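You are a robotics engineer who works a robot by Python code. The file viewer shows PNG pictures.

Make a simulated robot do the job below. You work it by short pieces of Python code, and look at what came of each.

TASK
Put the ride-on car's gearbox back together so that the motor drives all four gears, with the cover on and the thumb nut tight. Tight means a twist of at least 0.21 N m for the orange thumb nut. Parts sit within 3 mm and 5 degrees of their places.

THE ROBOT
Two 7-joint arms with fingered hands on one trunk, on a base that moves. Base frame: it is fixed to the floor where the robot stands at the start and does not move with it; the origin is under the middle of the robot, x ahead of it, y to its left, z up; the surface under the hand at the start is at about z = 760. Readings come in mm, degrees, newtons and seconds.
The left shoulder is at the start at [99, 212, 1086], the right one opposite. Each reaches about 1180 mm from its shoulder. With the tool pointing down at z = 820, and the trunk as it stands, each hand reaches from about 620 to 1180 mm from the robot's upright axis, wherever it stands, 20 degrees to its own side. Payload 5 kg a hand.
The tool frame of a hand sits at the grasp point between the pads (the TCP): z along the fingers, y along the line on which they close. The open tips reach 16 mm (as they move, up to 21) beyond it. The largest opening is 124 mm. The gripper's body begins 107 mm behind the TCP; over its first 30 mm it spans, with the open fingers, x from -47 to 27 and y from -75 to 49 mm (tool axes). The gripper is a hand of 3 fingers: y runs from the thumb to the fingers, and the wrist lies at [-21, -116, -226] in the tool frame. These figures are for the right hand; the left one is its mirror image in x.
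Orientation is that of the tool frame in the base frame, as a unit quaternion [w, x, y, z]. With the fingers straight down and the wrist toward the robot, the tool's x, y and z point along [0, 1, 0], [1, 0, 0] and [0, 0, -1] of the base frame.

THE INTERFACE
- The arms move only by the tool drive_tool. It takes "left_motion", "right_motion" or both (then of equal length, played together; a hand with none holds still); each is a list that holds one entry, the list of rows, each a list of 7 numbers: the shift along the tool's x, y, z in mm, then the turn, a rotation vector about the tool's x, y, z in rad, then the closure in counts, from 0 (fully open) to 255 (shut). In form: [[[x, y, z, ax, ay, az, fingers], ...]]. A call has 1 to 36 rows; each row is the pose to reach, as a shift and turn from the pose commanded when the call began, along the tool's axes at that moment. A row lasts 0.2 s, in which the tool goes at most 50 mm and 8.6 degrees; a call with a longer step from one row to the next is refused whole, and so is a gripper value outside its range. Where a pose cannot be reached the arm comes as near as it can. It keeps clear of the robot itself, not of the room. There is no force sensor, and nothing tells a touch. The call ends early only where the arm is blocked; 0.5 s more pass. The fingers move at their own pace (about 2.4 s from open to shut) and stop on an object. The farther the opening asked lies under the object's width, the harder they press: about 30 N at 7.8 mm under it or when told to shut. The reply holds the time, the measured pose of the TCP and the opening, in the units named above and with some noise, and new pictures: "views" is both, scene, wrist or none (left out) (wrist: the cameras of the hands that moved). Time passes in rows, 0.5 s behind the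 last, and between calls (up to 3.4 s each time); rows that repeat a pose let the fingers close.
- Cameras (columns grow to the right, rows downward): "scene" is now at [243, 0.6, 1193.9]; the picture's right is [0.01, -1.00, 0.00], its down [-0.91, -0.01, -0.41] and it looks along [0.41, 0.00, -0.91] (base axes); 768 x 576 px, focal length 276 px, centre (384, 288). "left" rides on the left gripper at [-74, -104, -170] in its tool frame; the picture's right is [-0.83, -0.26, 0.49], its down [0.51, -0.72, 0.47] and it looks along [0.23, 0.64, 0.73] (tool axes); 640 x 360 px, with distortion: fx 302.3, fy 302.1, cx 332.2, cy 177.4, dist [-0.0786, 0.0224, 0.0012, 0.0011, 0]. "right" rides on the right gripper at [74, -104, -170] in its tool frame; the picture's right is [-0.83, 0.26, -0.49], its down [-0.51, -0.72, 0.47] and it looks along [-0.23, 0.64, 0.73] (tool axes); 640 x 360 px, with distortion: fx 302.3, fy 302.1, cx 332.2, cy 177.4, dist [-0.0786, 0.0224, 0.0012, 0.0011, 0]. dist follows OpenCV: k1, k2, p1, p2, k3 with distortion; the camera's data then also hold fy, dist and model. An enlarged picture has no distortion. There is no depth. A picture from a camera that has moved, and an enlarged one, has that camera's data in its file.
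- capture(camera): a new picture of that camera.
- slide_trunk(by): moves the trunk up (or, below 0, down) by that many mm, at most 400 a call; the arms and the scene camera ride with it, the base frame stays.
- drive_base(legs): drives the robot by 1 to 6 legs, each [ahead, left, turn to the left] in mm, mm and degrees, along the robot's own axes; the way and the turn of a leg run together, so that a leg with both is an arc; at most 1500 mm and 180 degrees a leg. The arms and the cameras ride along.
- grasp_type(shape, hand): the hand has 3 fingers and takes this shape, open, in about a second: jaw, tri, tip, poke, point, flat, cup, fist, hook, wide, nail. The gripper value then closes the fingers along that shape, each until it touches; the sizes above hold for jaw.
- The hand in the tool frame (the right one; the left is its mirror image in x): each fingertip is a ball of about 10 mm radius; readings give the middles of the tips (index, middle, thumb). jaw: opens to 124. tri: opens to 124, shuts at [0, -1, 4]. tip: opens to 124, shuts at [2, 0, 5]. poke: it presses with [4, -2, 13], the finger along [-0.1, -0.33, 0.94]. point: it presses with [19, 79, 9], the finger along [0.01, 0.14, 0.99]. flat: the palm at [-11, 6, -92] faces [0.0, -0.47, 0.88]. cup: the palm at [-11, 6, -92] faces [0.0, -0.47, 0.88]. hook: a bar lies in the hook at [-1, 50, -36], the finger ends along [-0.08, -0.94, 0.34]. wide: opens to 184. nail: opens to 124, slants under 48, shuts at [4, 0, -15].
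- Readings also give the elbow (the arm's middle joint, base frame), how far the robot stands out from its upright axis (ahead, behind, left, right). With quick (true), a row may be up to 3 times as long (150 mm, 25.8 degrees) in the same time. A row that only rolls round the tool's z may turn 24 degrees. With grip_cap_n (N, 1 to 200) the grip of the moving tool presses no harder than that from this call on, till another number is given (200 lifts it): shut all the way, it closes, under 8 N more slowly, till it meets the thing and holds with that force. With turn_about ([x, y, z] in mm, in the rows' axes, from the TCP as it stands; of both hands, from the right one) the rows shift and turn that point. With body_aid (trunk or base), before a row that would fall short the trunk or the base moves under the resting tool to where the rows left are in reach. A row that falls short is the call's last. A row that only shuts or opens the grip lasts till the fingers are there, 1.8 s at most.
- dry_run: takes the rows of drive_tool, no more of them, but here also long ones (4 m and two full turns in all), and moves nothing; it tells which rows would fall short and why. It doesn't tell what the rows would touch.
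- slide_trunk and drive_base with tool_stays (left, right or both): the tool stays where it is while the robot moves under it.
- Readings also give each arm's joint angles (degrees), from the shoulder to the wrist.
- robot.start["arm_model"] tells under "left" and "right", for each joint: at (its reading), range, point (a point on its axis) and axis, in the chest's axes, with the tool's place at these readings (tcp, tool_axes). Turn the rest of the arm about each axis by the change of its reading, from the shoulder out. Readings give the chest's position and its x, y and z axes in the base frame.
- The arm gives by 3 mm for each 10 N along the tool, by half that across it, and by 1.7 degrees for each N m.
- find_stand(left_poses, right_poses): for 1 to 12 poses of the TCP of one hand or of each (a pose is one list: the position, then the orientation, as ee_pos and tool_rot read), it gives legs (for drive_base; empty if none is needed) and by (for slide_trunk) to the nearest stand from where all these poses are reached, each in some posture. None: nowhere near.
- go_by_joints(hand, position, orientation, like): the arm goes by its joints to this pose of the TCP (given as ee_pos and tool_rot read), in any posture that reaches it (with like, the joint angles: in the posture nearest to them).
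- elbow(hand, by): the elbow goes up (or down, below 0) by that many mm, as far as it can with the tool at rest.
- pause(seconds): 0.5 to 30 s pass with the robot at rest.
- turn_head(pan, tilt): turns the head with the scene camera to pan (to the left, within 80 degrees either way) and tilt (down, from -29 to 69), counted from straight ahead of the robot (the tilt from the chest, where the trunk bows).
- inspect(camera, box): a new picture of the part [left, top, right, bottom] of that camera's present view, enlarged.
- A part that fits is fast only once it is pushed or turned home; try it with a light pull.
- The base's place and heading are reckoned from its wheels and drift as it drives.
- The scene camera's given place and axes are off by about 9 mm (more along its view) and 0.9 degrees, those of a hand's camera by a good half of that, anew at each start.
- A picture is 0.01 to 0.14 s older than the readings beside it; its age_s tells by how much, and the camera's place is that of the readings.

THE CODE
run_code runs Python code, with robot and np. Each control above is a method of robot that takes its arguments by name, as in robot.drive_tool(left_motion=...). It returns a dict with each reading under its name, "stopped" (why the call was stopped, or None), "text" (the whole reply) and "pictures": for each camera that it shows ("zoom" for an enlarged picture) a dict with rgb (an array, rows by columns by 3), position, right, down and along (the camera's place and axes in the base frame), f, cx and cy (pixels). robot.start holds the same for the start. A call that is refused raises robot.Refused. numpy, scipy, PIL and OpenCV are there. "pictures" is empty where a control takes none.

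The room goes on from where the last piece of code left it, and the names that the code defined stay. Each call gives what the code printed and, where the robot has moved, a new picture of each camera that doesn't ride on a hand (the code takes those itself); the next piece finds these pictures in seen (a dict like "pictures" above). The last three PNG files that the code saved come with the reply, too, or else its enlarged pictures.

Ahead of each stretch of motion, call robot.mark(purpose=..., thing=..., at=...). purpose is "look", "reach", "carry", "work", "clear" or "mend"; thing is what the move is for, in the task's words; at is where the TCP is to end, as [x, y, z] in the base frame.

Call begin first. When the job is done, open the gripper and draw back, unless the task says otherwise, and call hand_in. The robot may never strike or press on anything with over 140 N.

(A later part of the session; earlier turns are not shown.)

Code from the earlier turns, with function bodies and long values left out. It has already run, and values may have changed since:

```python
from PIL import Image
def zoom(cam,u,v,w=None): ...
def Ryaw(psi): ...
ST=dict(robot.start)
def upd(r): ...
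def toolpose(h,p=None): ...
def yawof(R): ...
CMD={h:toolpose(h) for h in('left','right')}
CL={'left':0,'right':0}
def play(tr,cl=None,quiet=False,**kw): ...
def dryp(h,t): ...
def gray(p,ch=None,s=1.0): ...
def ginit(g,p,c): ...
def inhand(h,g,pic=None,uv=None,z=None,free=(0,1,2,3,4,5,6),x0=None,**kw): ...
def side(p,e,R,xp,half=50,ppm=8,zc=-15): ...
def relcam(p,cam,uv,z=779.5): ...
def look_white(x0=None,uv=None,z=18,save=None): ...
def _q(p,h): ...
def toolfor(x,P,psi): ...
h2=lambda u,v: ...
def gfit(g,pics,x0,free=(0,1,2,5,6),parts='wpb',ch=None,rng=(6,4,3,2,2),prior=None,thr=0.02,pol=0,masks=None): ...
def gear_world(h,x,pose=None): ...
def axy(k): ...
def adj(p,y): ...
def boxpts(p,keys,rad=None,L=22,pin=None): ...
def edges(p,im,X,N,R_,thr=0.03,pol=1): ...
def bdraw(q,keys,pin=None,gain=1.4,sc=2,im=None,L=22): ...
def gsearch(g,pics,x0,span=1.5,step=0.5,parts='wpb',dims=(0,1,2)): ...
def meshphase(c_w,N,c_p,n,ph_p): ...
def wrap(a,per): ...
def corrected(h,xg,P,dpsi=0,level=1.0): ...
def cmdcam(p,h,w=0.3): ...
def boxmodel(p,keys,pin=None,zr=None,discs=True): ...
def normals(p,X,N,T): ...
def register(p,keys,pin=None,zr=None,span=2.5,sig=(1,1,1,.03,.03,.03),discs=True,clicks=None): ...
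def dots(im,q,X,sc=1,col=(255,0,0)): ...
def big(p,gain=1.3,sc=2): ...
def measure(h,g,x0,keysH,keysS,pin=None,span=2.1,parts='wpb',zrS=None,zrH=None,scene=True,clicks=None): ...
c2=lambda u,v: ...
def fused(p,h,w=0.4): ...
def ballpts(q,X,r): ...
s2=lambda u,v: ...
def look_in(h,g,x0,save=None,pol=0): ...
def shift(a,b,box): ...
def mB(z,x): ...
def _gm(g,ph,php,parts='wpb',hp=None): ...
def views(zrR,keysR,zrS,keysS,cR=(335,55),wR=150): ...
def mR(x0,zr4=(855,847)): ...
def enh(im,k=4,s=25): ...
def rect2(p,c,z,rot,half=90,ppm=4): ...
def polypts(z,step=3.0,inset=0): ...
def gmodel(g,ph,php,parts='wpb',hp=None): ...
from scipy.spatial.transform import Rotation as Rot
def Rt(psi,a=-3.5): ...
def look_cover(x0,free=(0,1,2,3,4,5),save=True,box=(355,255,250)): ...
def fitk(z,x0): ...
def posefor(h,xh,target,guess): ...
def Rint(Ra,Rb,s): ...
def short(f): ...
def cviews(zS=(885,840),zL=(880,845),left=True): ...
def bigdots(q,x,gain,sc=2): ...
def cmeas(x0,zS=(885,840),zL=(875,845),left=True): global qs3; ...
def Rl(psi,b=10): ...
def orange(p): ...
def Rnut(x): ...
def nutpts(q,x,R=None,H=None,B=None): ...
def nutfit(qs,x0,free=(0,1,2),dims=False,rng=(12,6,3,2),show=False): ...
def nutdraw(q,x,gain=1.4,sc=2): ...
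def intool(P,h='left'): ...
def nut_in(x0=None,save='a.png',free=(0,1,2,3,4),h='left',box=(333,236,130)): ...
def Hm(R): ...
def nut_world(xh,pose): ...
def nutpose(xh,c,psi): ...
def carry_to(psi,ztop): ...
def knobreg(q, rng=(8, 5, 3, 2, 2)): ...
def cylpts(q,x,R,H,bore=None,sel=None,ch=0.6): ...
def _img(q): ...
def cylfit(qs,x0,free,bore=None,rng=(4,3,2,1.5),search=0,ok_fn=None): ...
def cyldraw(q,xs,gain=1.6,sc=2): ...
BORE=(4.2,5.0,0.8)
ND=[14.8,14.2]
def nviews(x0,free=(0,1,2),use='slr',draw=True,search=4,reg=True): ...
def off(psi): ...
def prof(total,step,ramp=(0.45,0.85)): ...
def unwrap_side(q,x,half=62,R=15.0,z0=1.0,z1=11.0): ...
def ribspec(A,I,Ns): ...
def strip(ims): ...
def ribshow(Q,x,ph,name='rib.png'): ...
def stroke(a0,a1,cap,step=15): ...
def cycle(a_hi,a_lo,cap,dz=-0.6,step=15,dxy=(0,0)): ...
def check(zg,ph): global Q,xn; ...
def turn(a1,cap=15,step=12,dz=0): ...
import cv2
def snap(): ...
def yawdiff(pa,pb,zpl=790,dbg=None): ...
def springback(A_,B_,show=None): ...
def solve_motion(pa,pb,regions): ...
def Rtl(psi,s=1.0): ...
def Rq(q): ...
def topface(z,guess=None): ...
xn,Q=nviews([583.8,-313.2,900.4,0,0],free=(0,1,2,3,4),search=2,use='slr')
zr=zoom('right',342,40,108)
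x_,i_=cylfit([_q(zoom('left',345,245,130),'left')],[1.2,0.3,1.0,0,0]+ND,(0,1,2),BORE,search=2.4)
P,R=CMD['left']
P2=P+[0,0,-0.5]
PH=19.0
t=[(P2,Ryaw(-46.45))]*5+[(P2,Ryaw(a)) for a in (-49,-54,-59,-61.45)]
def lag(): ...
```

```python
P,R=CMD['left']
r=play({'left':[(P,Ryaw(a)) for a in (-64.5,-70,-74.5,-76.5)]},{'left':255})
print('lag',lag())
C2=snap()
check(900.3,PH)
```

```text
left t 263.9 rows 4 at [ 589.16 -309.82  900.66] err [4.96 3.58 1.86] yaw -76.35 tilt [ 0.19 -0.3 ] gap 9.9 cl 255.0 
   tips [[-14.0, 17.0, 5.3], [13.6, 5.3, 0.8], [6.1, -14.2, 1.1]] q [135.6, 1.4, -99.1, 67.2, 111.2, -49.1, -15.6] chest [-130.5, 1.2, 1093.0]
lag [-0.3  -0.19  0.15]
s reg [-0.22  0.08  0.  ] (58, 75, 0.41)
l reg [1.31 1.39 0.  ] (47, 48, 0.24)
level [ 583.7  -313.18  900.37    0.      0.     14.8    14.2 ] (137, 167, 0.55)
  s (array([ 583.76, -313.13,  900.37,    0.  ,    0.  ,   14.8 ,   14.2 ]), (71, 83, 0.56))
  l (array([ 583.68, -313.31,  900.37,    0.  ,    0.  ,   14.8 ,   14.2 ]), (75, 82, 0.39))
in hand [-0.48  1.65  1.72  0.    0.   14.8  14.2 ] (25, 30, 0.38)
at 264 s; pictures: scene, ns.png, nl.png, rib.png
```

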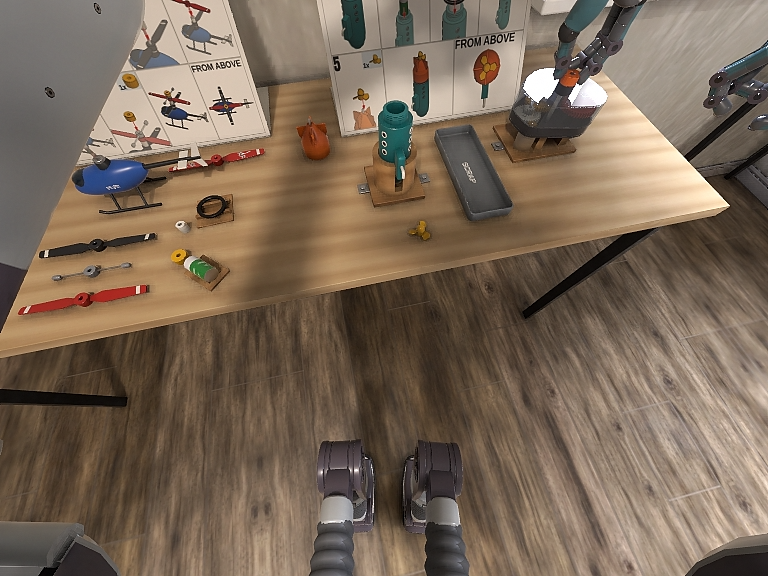

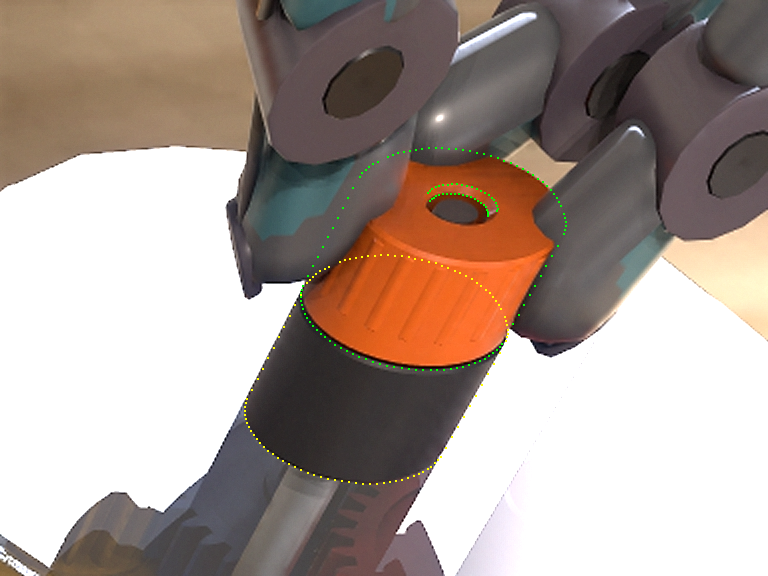

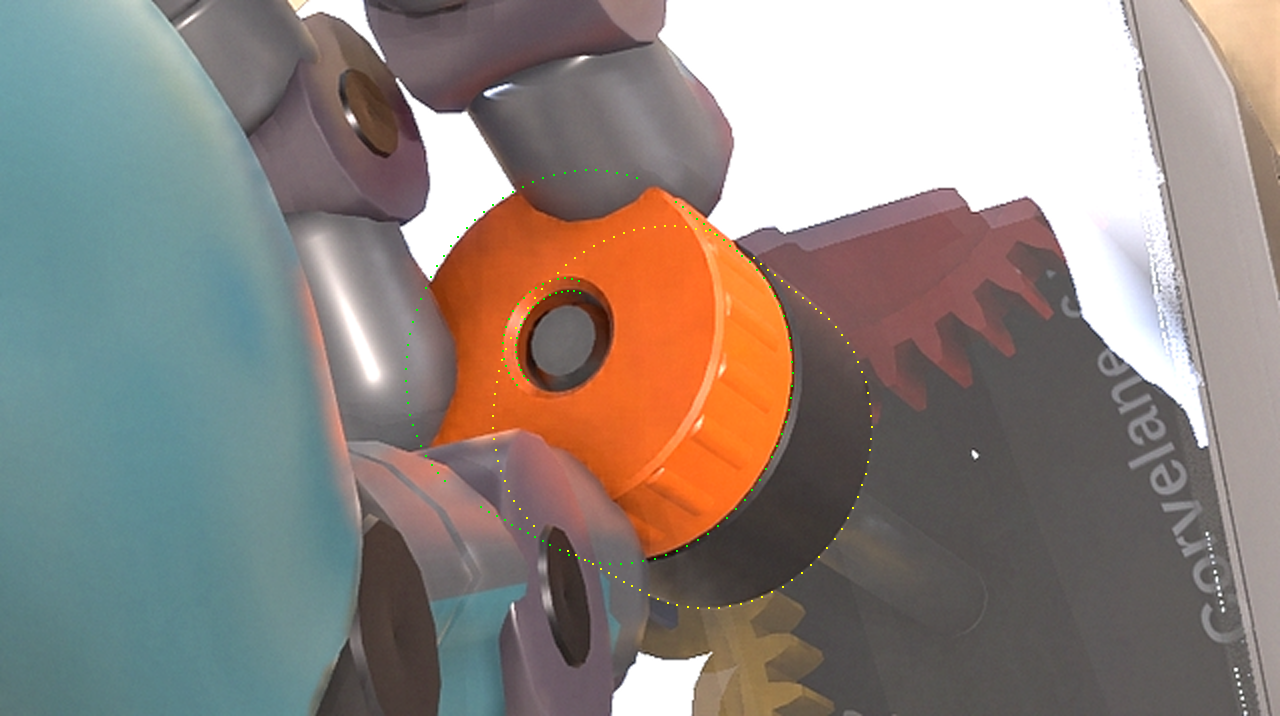

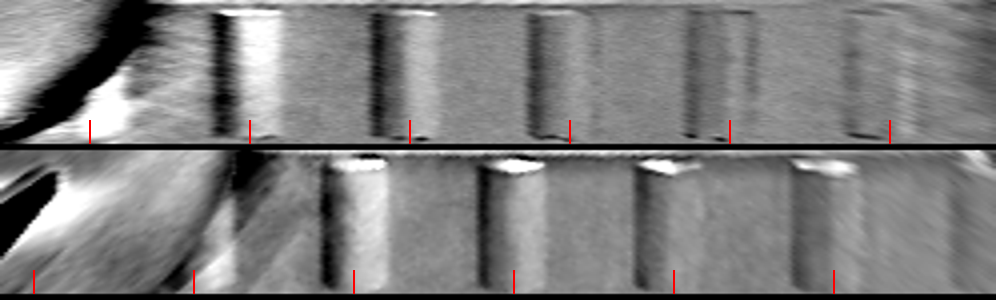

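```python
PH=18.7
P,R=CMD['left'];P2=np.array([584.0,-313.8,898.9])
t=[(P,R),(P,R)]+[(P+(P2-P)*s,Rtl(a,s)) for a,s in ((-73,.35),(-68,.8),(-66,1))]+[(P2,Rtl(-66))]*4+[(P2,Rtl(a)) for a in (-69,-75,-82,-89,-92)]
cl=[150,150,158,166,172]+[255]*9
robot.mark(purpose='work',thing='orange thumb nut',at=[float(v) for v in P2])
r=play({'left':t},{'left':cl},grip_cap_n=30)
print('lag',lag())
C3=snap()
check(900.3,PH)
zs=zoom('scene',566,82,46);Image.fromarray(np.array(big(zs,2.2,1))).save('ns.png')
```

```text
left t 270.1 rows 14 at [ 588.08 -309.87  899.79] err [4.08 3.93 0.89] yaw -91.62 tilt [-3.53 -1.45] gap 5.6 cl 255.0 
   tips [[-18.0, 13.2, 6.1], [13.2, 9.1, 3.7], [-9.0, -14.5, 3.0]] q [129.6, -1.4, -90.5, 56.8, 119.0, -61.6, -38.8] chest [-130.7, 1.1, 1095.2]
lag [-0.05  0.19  0.33]
s reg [-0.1  0.1  0. ] (48, 57, 0.42)
l reg [ 1.29 -1.33  0.  ] (22, 25, 0.52)
level [ 584.54 -313.71  899.88    0.      0.     14.8    14.2 ] (84, 103, 0.48)
  s (array([ 584.56, -313.7 ,  899.88,    0.  ,    0.  ,   14.8 ,   14.2 ]), (54, 67, 0.45))
  l (array([ 584.67, -314.26,  899.88,    0.  ,    0.  ,   14.8 ,   14.2 ]), (37, 42, 0.39))
in hand [ 2.22 -0.84 -0.57  0.    0.   14.8  14.2 ] (43, 49, 0.24)
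at 270 s; pictures: scene, nl.png, rib.png, ns.png
```

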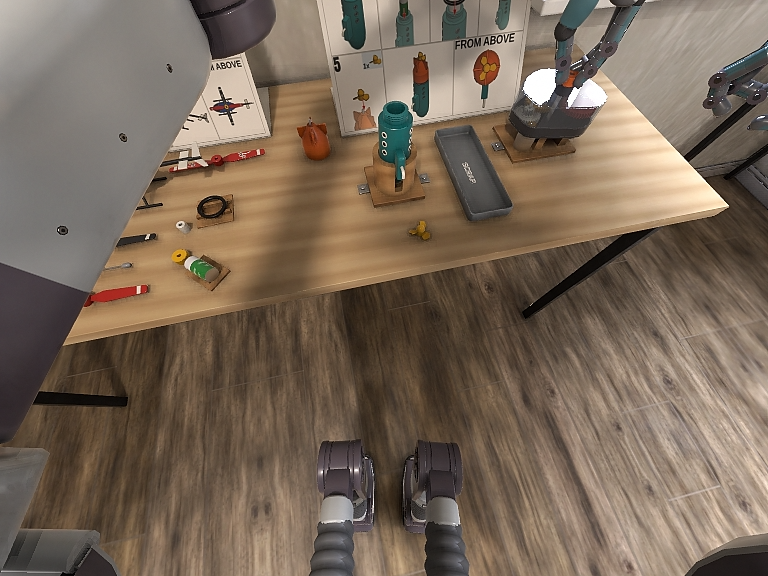

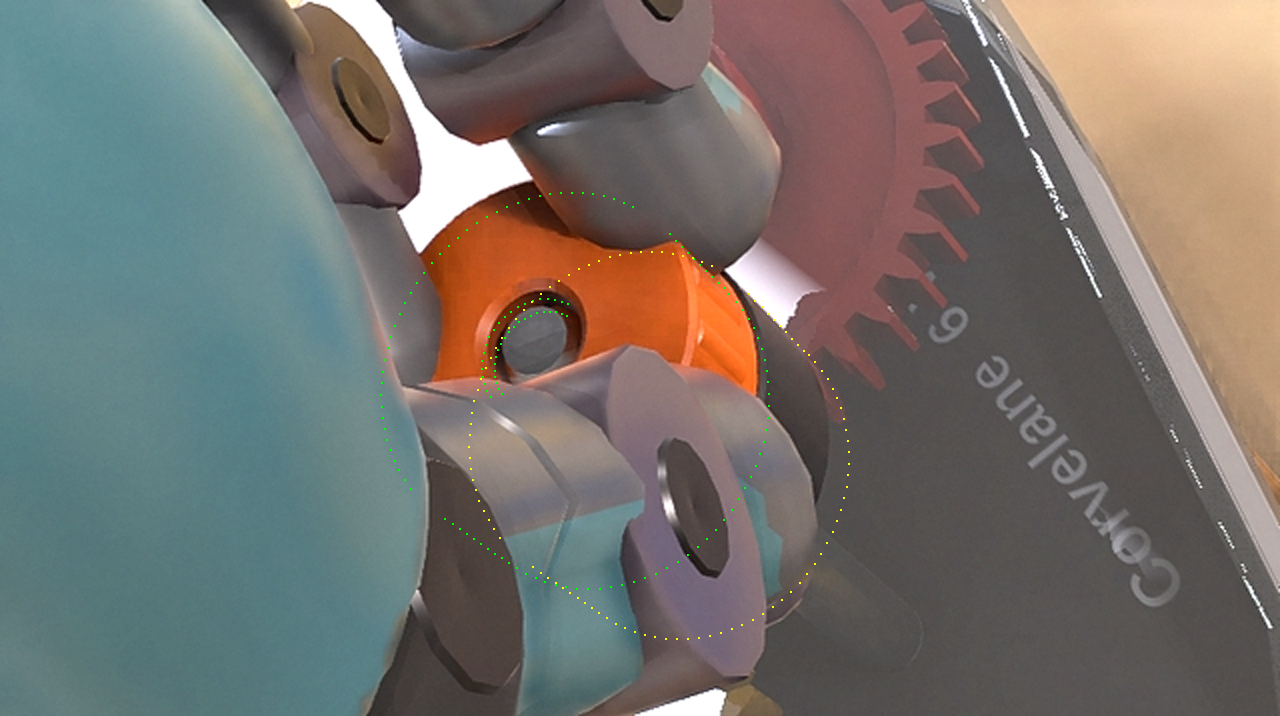

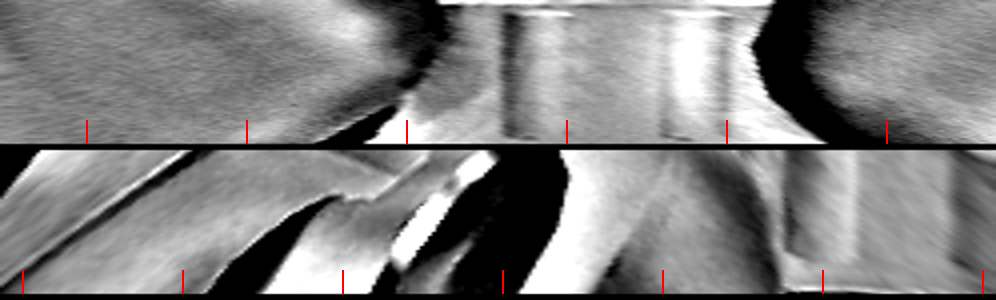

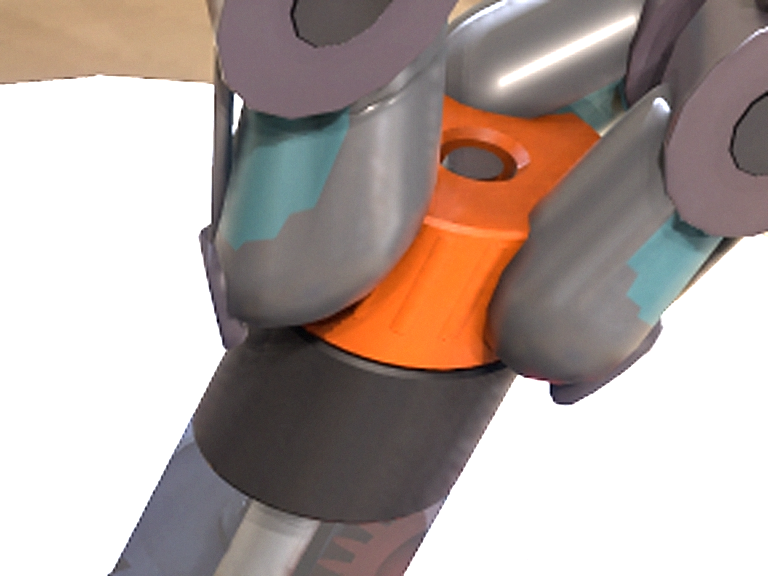

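```python
P,R=CMD['left']
robot.mark(purpose='clear',thing='orange thumb nut',at=[float(v) for v in P])
r=play({'left':[(P,R)]},{'left':130})
print('lag',lag())
D3=snap()
f,g,X,ok,q=yawdiff(C3[0],D3[0])
im=np.array(big(C3[0],1.4,2)).copy()
for a,b in zip(f[ok],g[ok]): cv2.line(im,tuple((2*a).astype(int)),tuple((2*a+6*(b-a)).astype(int)),(0,255,0),1);cv2.circle(im,tuple((2*a).astype(int)),2,(255,0,0))
check(900.3,PH)
Image.fromarray(im).save('a.png')
```

```text
left t 271.2 rows 1 at [ 584.2  -312.17  897.49] err [ 0.2   1.63 -1.41] yaw -91.79 tilt [-3.55 -1.25] gap 60.6 cl 130.0 
   tips [[-11.9, 39.9, 5.7], [11.1, 39.7, 5.2], [0.4, -41.1, 3.0]] q [129.5, -1.4, -90.7, 57.3, 118.8, -61.3, -38.7] chest [-131.0, 0.9, 1095.2]
lag [0.14 0.21 0.16]
s reg [-0.23 -0.04  0.  ] (56, 74, 0.45)
l reg [-2.36  0.44  0.  ] (57, 62, 0.29)
level [ 583.55 -313.38  900.5     0.      0.     14.8    14.2 ] (176, 208, 0.39)
  s (array([ 583.38, -312.92,  900.5 ,    0.  ,    0.  ,   14.8 ,   14.2 ]), (100, 112, 0.41))
  l (array([ 583.52, -313.42,  900.5 ,    0.  ,    0.  ,   14.8 ,   14.2 ]), (109, 119, 0.27))
in hand [ 1.22  2.52  1.72  0.    0.   14.8  14.2 ] (96, 110, 0.5)
at 271 s; pictures: scene, nl.png, rib.png, a.png
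```

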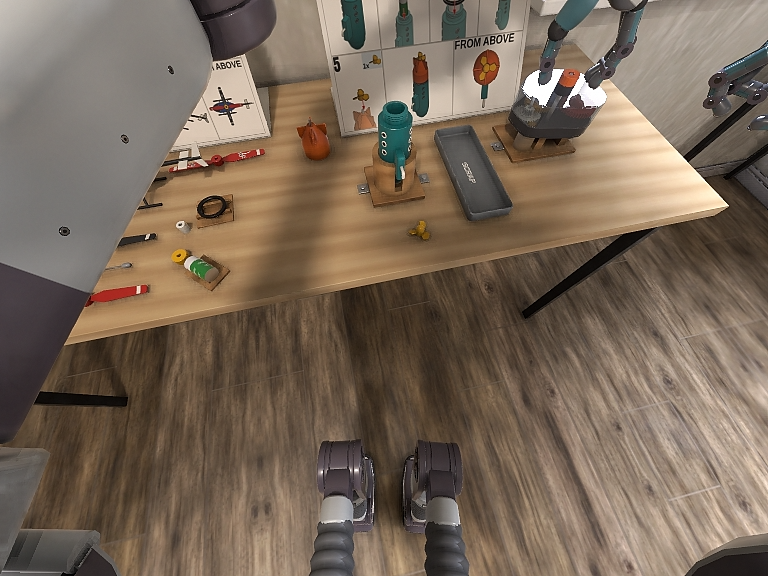

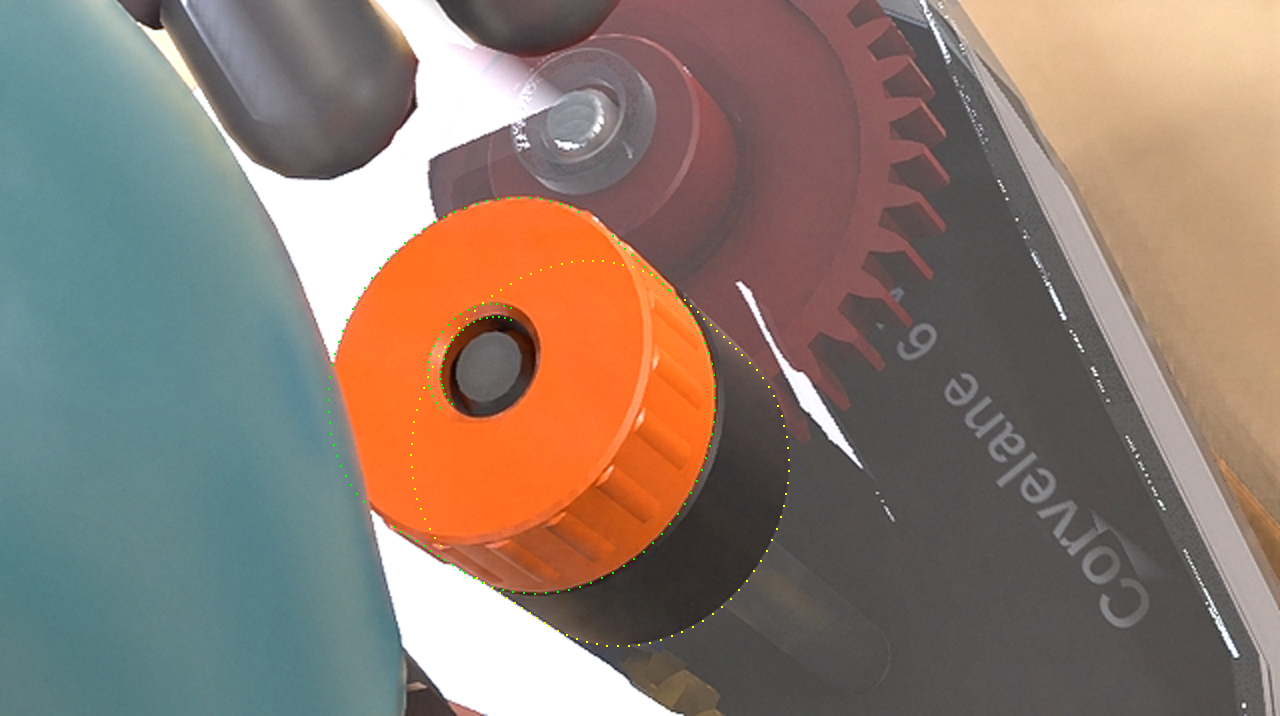

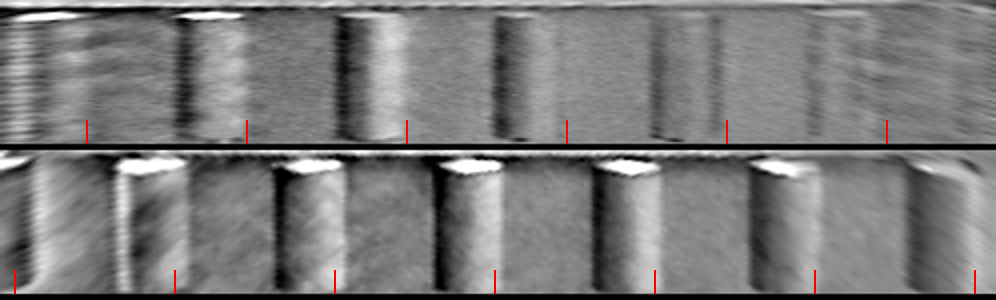

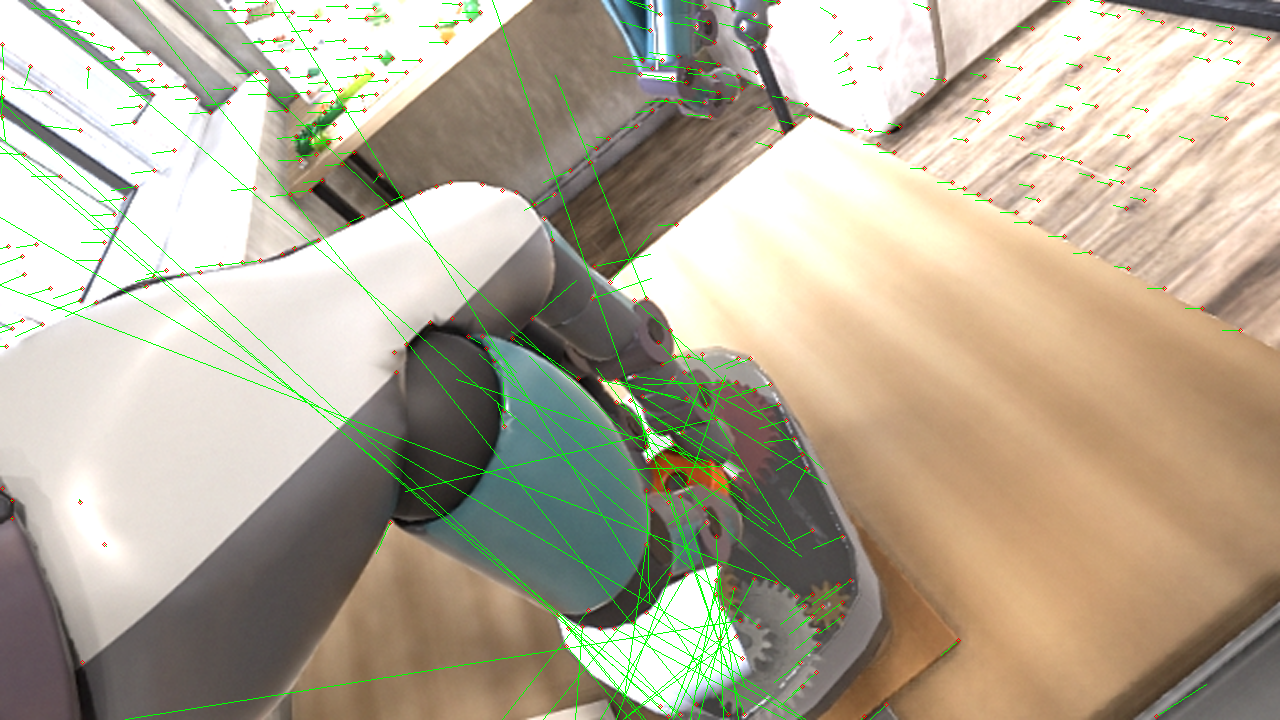

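```python
sb=solve_motion(C3[0],D3[0],[((465,0,640,95),0),((130,0,240,80),600),((400,280,440,325),825),((430,310,490,358),765),((590,330,620,358),775)])
print(sb)
v=sb[0];F=-v[:2]*10/1.5
rr_=(-CMD['left'][1][:2,1]*1.3-CMD['left'][1][:2,0]*2.2)-v[:2]
print('TCP twist',-v[5]/1.7,'F',F,'r',rr_,'twist about nut',-v[5]/1.7+(rr_[0]*F[1]-rr_[1]*F[0])/1000)
```

```text
(array([-2.86, -2.77, -5.89,  0.11,  0.09, -0.28]), 114, np.float64(0.06838606952193516))
TCP twist 0.1662998794241047 F [19.07 18.46] r [0.71 4.15] twist about nut 0.10033048797787887
at 271 s; pictures: none, as the robot has not moved
```

```python
PH=14.8
P,R=CMD['left'];Pu=np.array([584.0,-313.8,912.0])
robot.mark(purpose='reach',thing='orange thumb nut',at=[584.0,-313.8,899.0])
t=[(P+(Pu-P)*s,Rtl(a,1-s)) for a,s in ((-88,.2),(-80,.55),(-72,.9),(-68,1))]
r=play({'left':t},{'left':[115,95,75,60]})
r=robot.grasp_type(shape='tip',hand='left');upd(r);CL['left']=0
print(r['stopped'],ST['left_shape'],ST['left_finger_gap'],ST['left_fingertips'])
P2=np.array([584.0,-313.8,899.3])
t=[(Pu+(P2-Pu)*s,Ryaw(-68)) for s in (.03,.1,.22,.4,.6,.8,.93,1)]
r=play({'left':t},{'left':[21,42,63,84,105,126,147,165]})
x_,i_=cylfit([_q(zoom('left',345,245,130),'left')],[1.2,0.8,1.0,0,0]+ND,(0,1,2),BORE,search=2.4);print('in hand',x_,i_)
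check(900.3,PH)
```

```text
left t 272.9 rows 4 at [ 582.97 -311.09  909.97] err [-1.03  2.71 -2.03] yaw -67.85 tilt [ 0.08 -0.19] gap 94.4 cl 60.0 
   tips [[-12.0, 57.1, 4.9], [12.5, 57.8, 4.0], [0.3, -58.1, 4.5]] q [140.1, 1.8, -103.8, 71.4, 108.4, -44.9, -1.7] chest [-130.7, 2.5, 1093.6]
None tip 116.4 [[0.1, 70.3, 3.0], [13.5, -4.6, -51.4], [0.1, -72.1, 1.7]]
left t 277.6 rows 8 at [ 582.95 -313.43  896.79] err [-1.05  0.37 -2.51] yaw -67.74 tilt [ 0.14 -0.2 ] gap 42.8 cl 165.0 
   tips [[-0.9, 31.4, 5.1], [11.9, -4.0, -57.6], [-0.1, -32.2, 4.5]] q [139.2, 1.5, -104.0, 71.3, 107.5, -44.3, -1.4] chest [-130.6, 2.6, 1093.6]
in hand [-0.01  3.4   2.    0.    0.   14.8  14.2 ] (102, 113, 0.41)
s reg [-0.2  0.2  0. ] (50, 60, 0.27)
l reg [-3.78 -0.53  0.  ] (46, 49, 0.32)
level [ 584.   -313.26  900.21    0.      0.     14.8    14.2 ] (181, 199, 0.27)
  s (array([ 584.01, -313.24,  900.21,    0.  ,    0.  ,   14.8 ,   14.2 ]), (87, 94, 0.41))
  l (array([ 583.94, -313.34,  900.21,    0.  ,    0.  ,   14.8 ,   14.2 ]), (102, 112, 0.31))
in hand [-0.01  3.39  2.01  0.    0.   14.8  14.2 ] (101, 112, 0.37)
at 278 s; pictures: scene, ns.png, nl.png, rib.png
```

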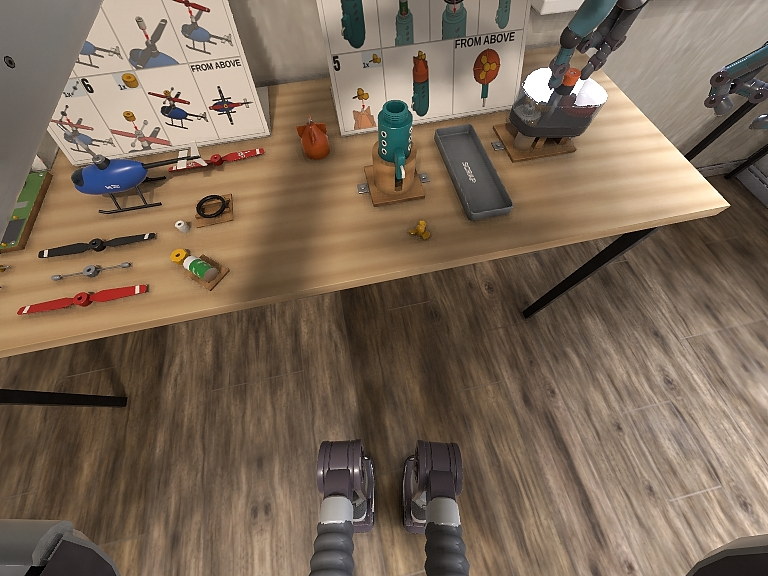

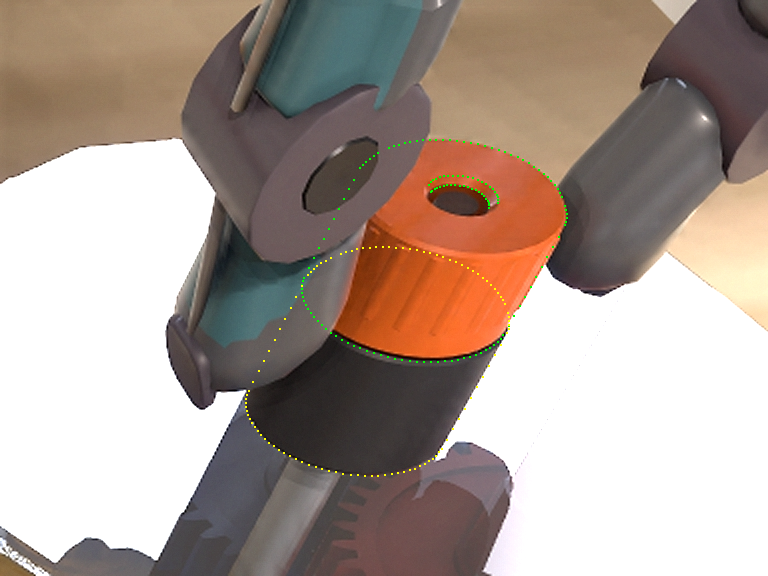

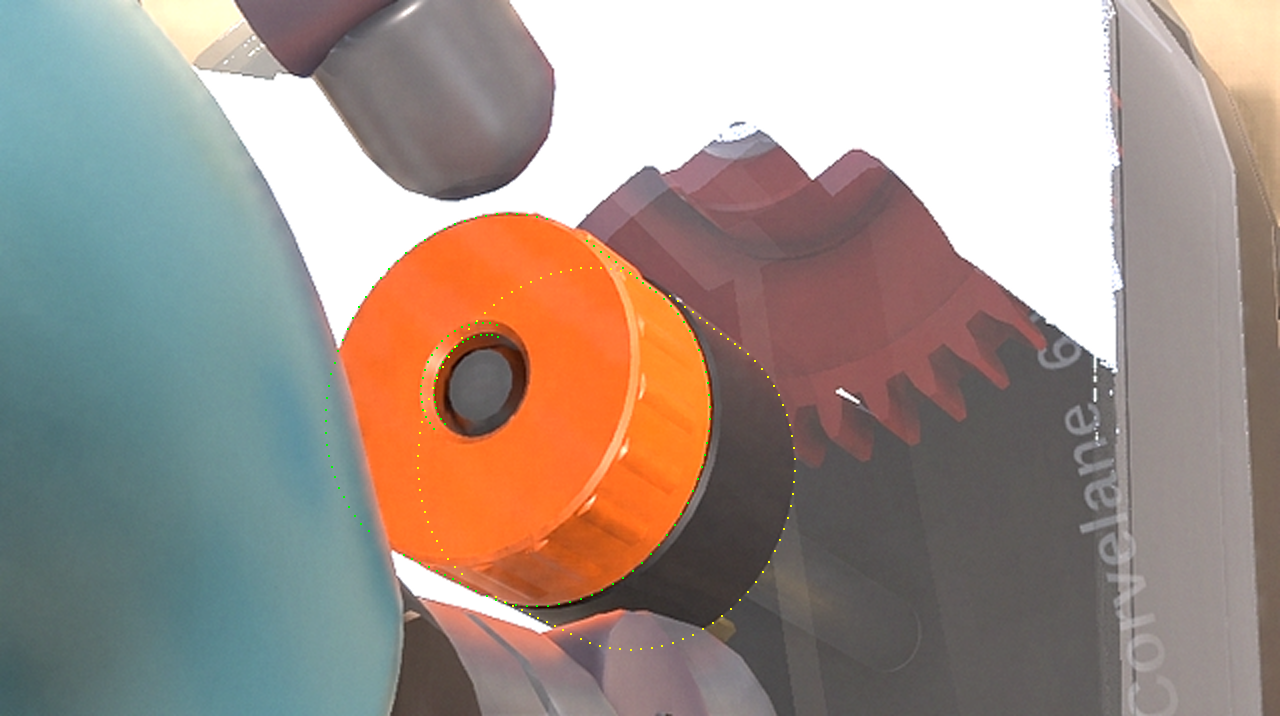

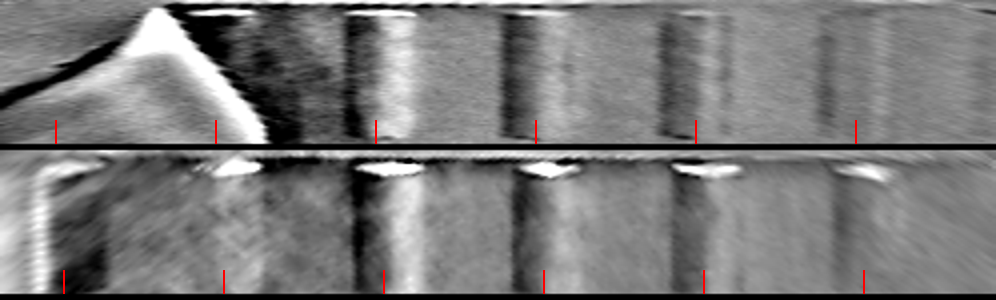

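```python
PH=15.0
P,R=CMD['left'];P2=P+R[:,0]*3.0+[0,0,0.7]
robot.mark(purpose='work',thing='orange thumb nut',at=[float(v) for v in P2])
t=[(P+(P2-P)*.6,R),(P2,R)]
r=play({'left':t},{'left':[174,182]})
x_,i_=cylfit([_q(zoom('left',345,245,130),'left')],[0,0.4,1.3,0,0]+ND,(0,1,2),BORE,search=2.4);print('in hand',x_,i_,'lag',lag())
if abs(x_[1])<1.3:
    t=[(P2,R)]*4+[(P2,Ryaw(a)) for a in (-70,-73.5,-76.5,-78)]
    r=play({'left':t},{'left':255},grip_cap_n=25)
    print('lag',lag());E1=snap()
    check(900.3,PH)
```

```text
left t 278.5 rows 2 at [ 585.25 -311.88  898.79] err [-1.54  0.8  -1.21] yaw -67.79 tilt [ 0.09 -0.18] gap 35.5 cl 182.0 
   tips [[-1.5, 27.3, 5.3], [12.2, -4.9, -56.8], [-0.7, -28.4, 2.8]] q [139.1, 1.6, -103.8, 71.0, 107.6, -44.6, -1.8] chest [-130.7, 2.6, 1093.6]
in hand [ 0.82  0.85 -0.01  0.    0.   14.8  14.2 ] (101, 112, 0.35) lag [-0.18 -0.09  0.21]
left t 281.0 rows 8 at [ 585.59 -312.12  898.32] err [-1.19  0.56 -1.68] yaw -77.41 tilt [ 0.2  -0.26] gap 26.5 cl 255.0 
   tips [[-2.1, 21.0, 4.3], [12.2, -3.4, -70.9], [-4.4, -21.0, 2.3]] q [135.3, 1.4, -98.5, 67.2, 111.4, -49.7, -16.9] chest [-130.2, 2.5, 1093.6]
lag [-0.26 -0.2   0.59]
s reg [-0.1   0.14  0.  ] (55, 62, 0.38)
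l reg [-3.38  0.44  0.  ] (40, 44, 0.27)
level [ 583.91 -313.4   900.13    0.      0.     14.8    14.2 ] (138, 164, 0.46)
  s (array([ 584.06, -313.3 ,  900.13,    0.  ,    0.  ,   14.8 ,   14.2 ]), (79, 85, 0.4))
  l (array([ 583.83, -313.55,  900.13,    0.  ,    0.  ,   14.8 ,   14.2 ]), (87, 89, 0.24))
in hand [ 1.73 -0.52 -0.23  0.    0.   14.8  14.2 ] (83, 91, 0.29)
at 281 s; pictures: scene, ns.png, nl.png, rib.png
```

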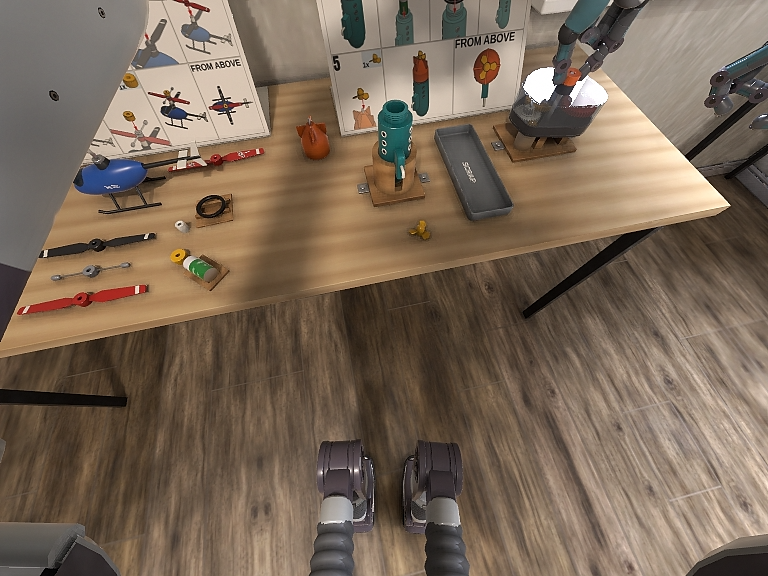

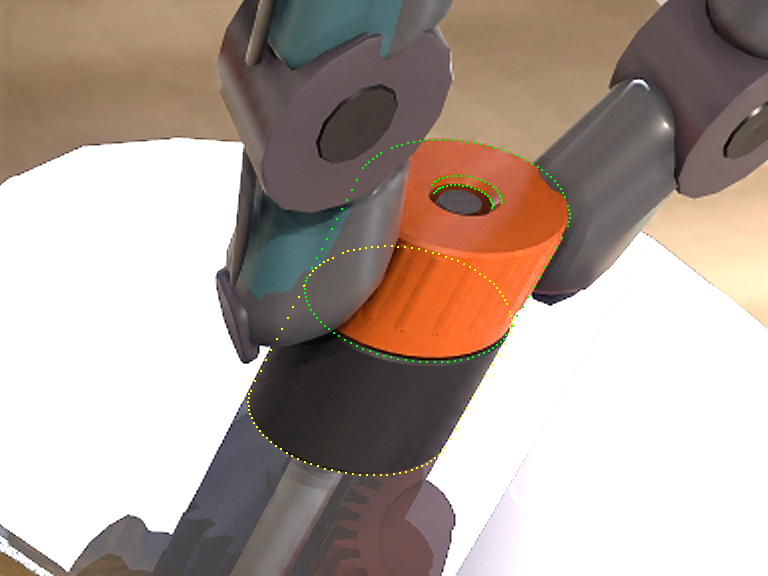

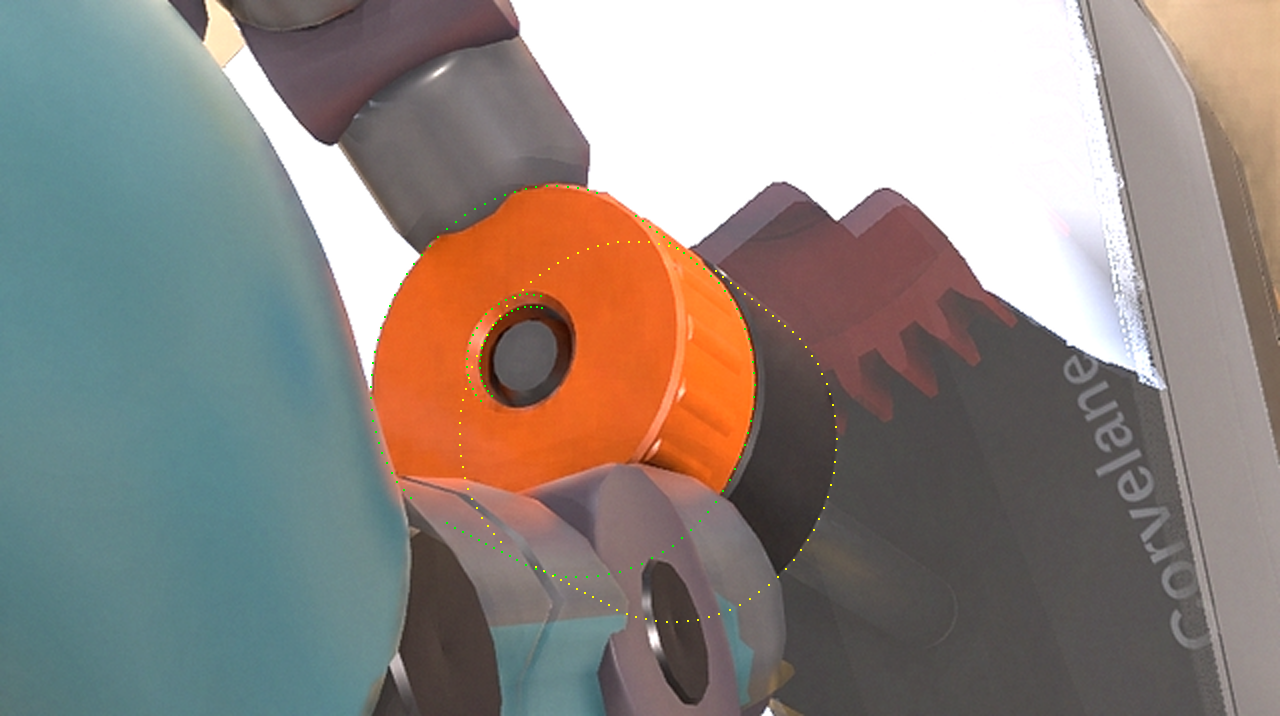

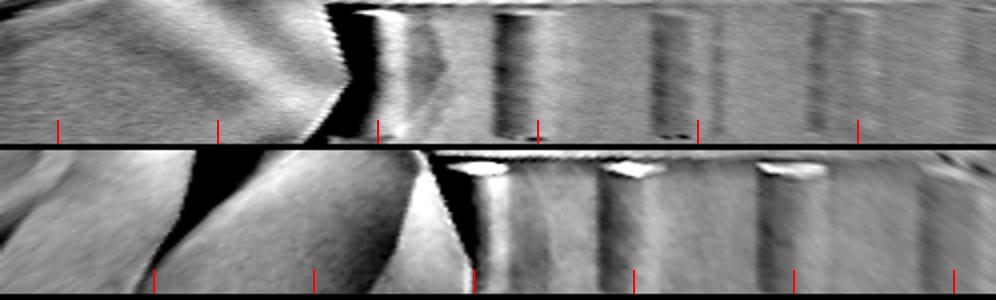

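```python
P,R=CMD['left']
r=play({'left':[(P,Ryaw(a)) for a in (-80,-82,-83)]},{'left':255})
print('lag',lag());E2=snap()
check(900.3,PH)
```

```text
left t 281.9 rows 3 at [ 587.42 -310.21  898.39] err [ 0.64  2.47 -1.61] yaw -82.44 tilt [ 0.31 -0.06] gap 26.1 cl 255.0 
   tips [[-3.1, 21.6, 5.5], [12.3, -2.3, -71.7], [-4.4, -21.0, 2.3]] q [134.3, 0.7, -97.2, 64.8, 114.3, -52.3, -24.6] chest [-129.9, 1.3, 1091.4]
lag [-0.06 -0.31  0.56]
s reg [-0.21 -0.08  0.  ] (58, 63, 0.32)
l reg [-3.42 -0.03  0.  ] (36, 41, 0.29)
level [ 583.89 -313.23  900.21    0.      0.     14.8    14.2 ] (188, 205, 0.27)
  s (array([ 583.9 , -313.23,  900.21,    0.  ,    0.  ,   14.8 ,   14.2 ]), (90, 100, 0.3))
  l (array([ 583.89, -313.24,  900.21,    0.  ,    0.  ,   14.8 ,   14.2 ]), (100, 106, 0.25))
in hand [ 1.81 -1.1  -0.06  0.    0.   14.8  14.2 ] (91, 96, 0.26)
at 282 s; pictures: scene, ns.png, nl.png, rib.png
```

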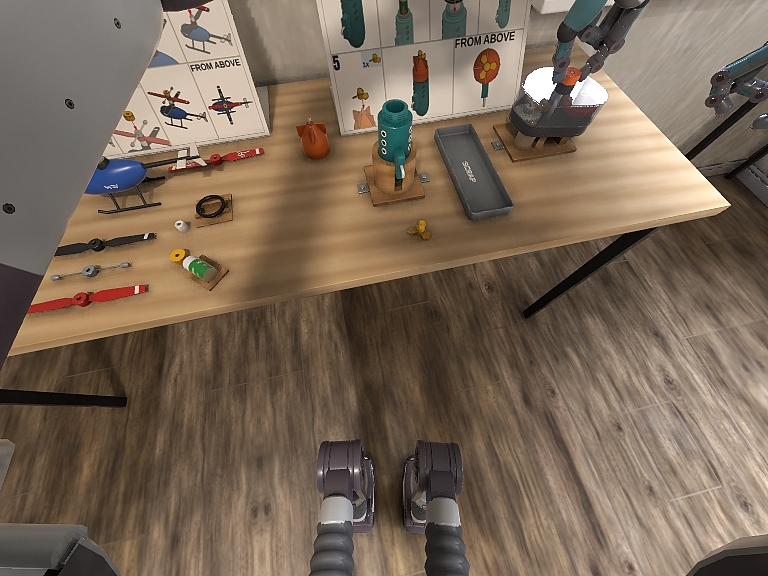

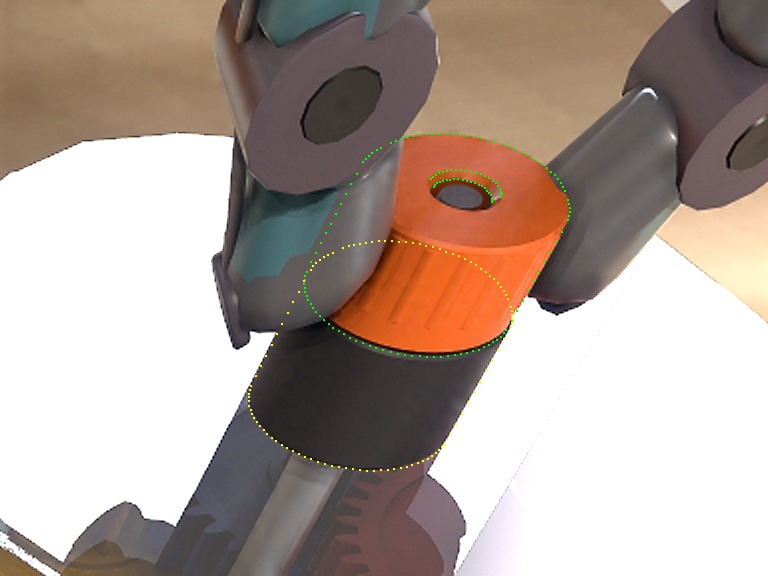

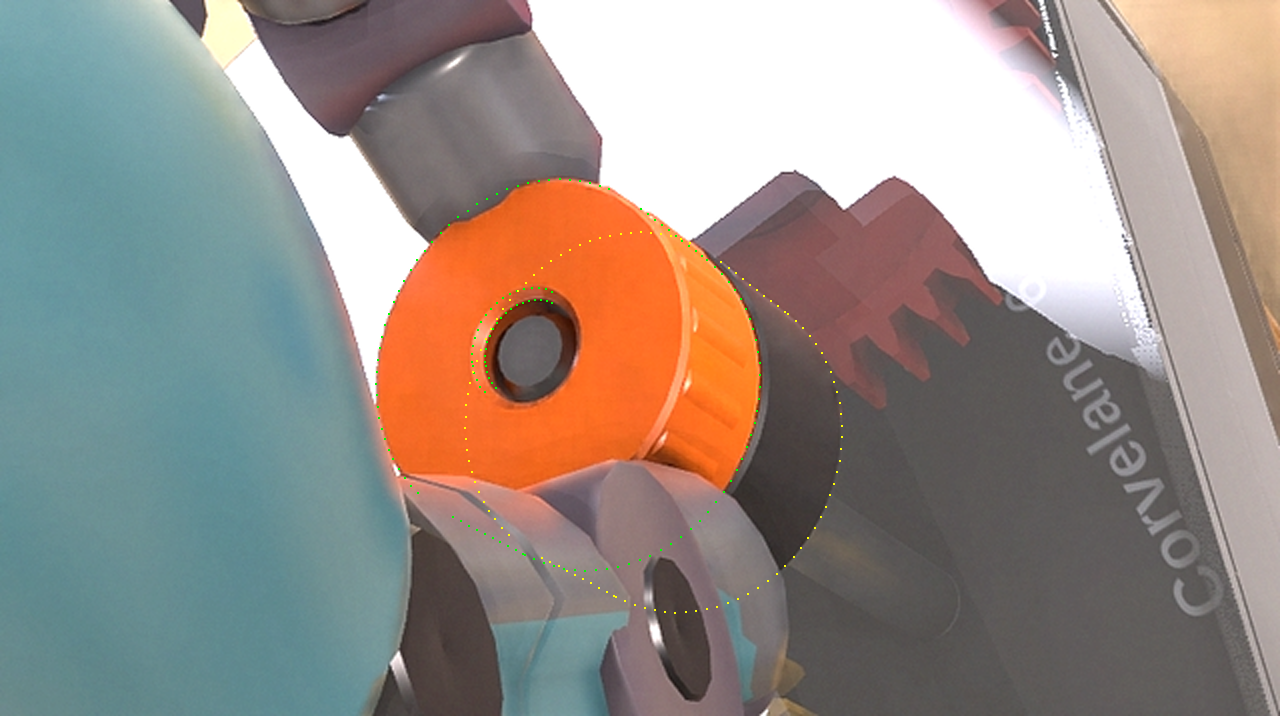

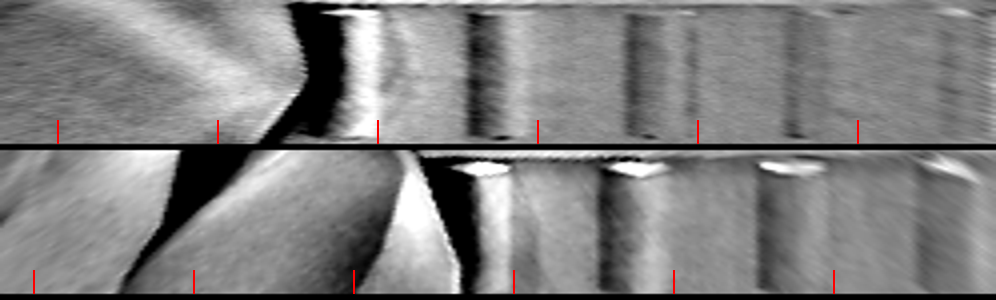

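```python
PH=10.3
P,R=CMD['left']
r=play({'left':[(P,Ryaw(a)) for a in (-86,-91,-95.5,-98)]},{'left':255})
print('lag',lag());E3=snap()
check(900.2,PH)
```

```text
left t 283.2 rows 4 at [ 584.45 -312.48  899.05] err [-2.33  0.19 -0.95] yaw -97.64 tilt [ 0.13 -0.1 ] gap 25.5 cl 255.0 
   tips [[-4.0, 21.3, 4.4], [12.3, -2.3, -71.7], [-4.4, -21.0, 2.3]] q [130.3, -2.2, -90.8, 56.7, 118.7, -63.1, -44.6] chest [-130.7, -0.6, 1091.6]
lag [-0.1  -0.13  0.36]
s reg [-0.43 -0.05  0.  ] (56, 65, 0.31)
l reg [-3.94 -0.71  0.  ] (21, 24, 0.32)
level [ 584.66 -313.71  899.8     0.      0.     14.8    14.2 ] (129, 146, 0.45)
  s (array([ 584.66, -313.69,  899.8 ,    0.  ,    0.  ,   14.8 ,   14.2 ]), (94, 101, 0.33))
  l (array([ 584.51, -313.85,  899.8 ,    0.  ,    0.  ,   14.8 ,   14.2 ]), (42, 50, 0.48))
in hand [ 1.6   1.93  0.04  0.    0.   14.8  14.2 ] (77, 79, 0.27)
at 283 s; pictures: scene, ns.png, nl.png, rib.png
```

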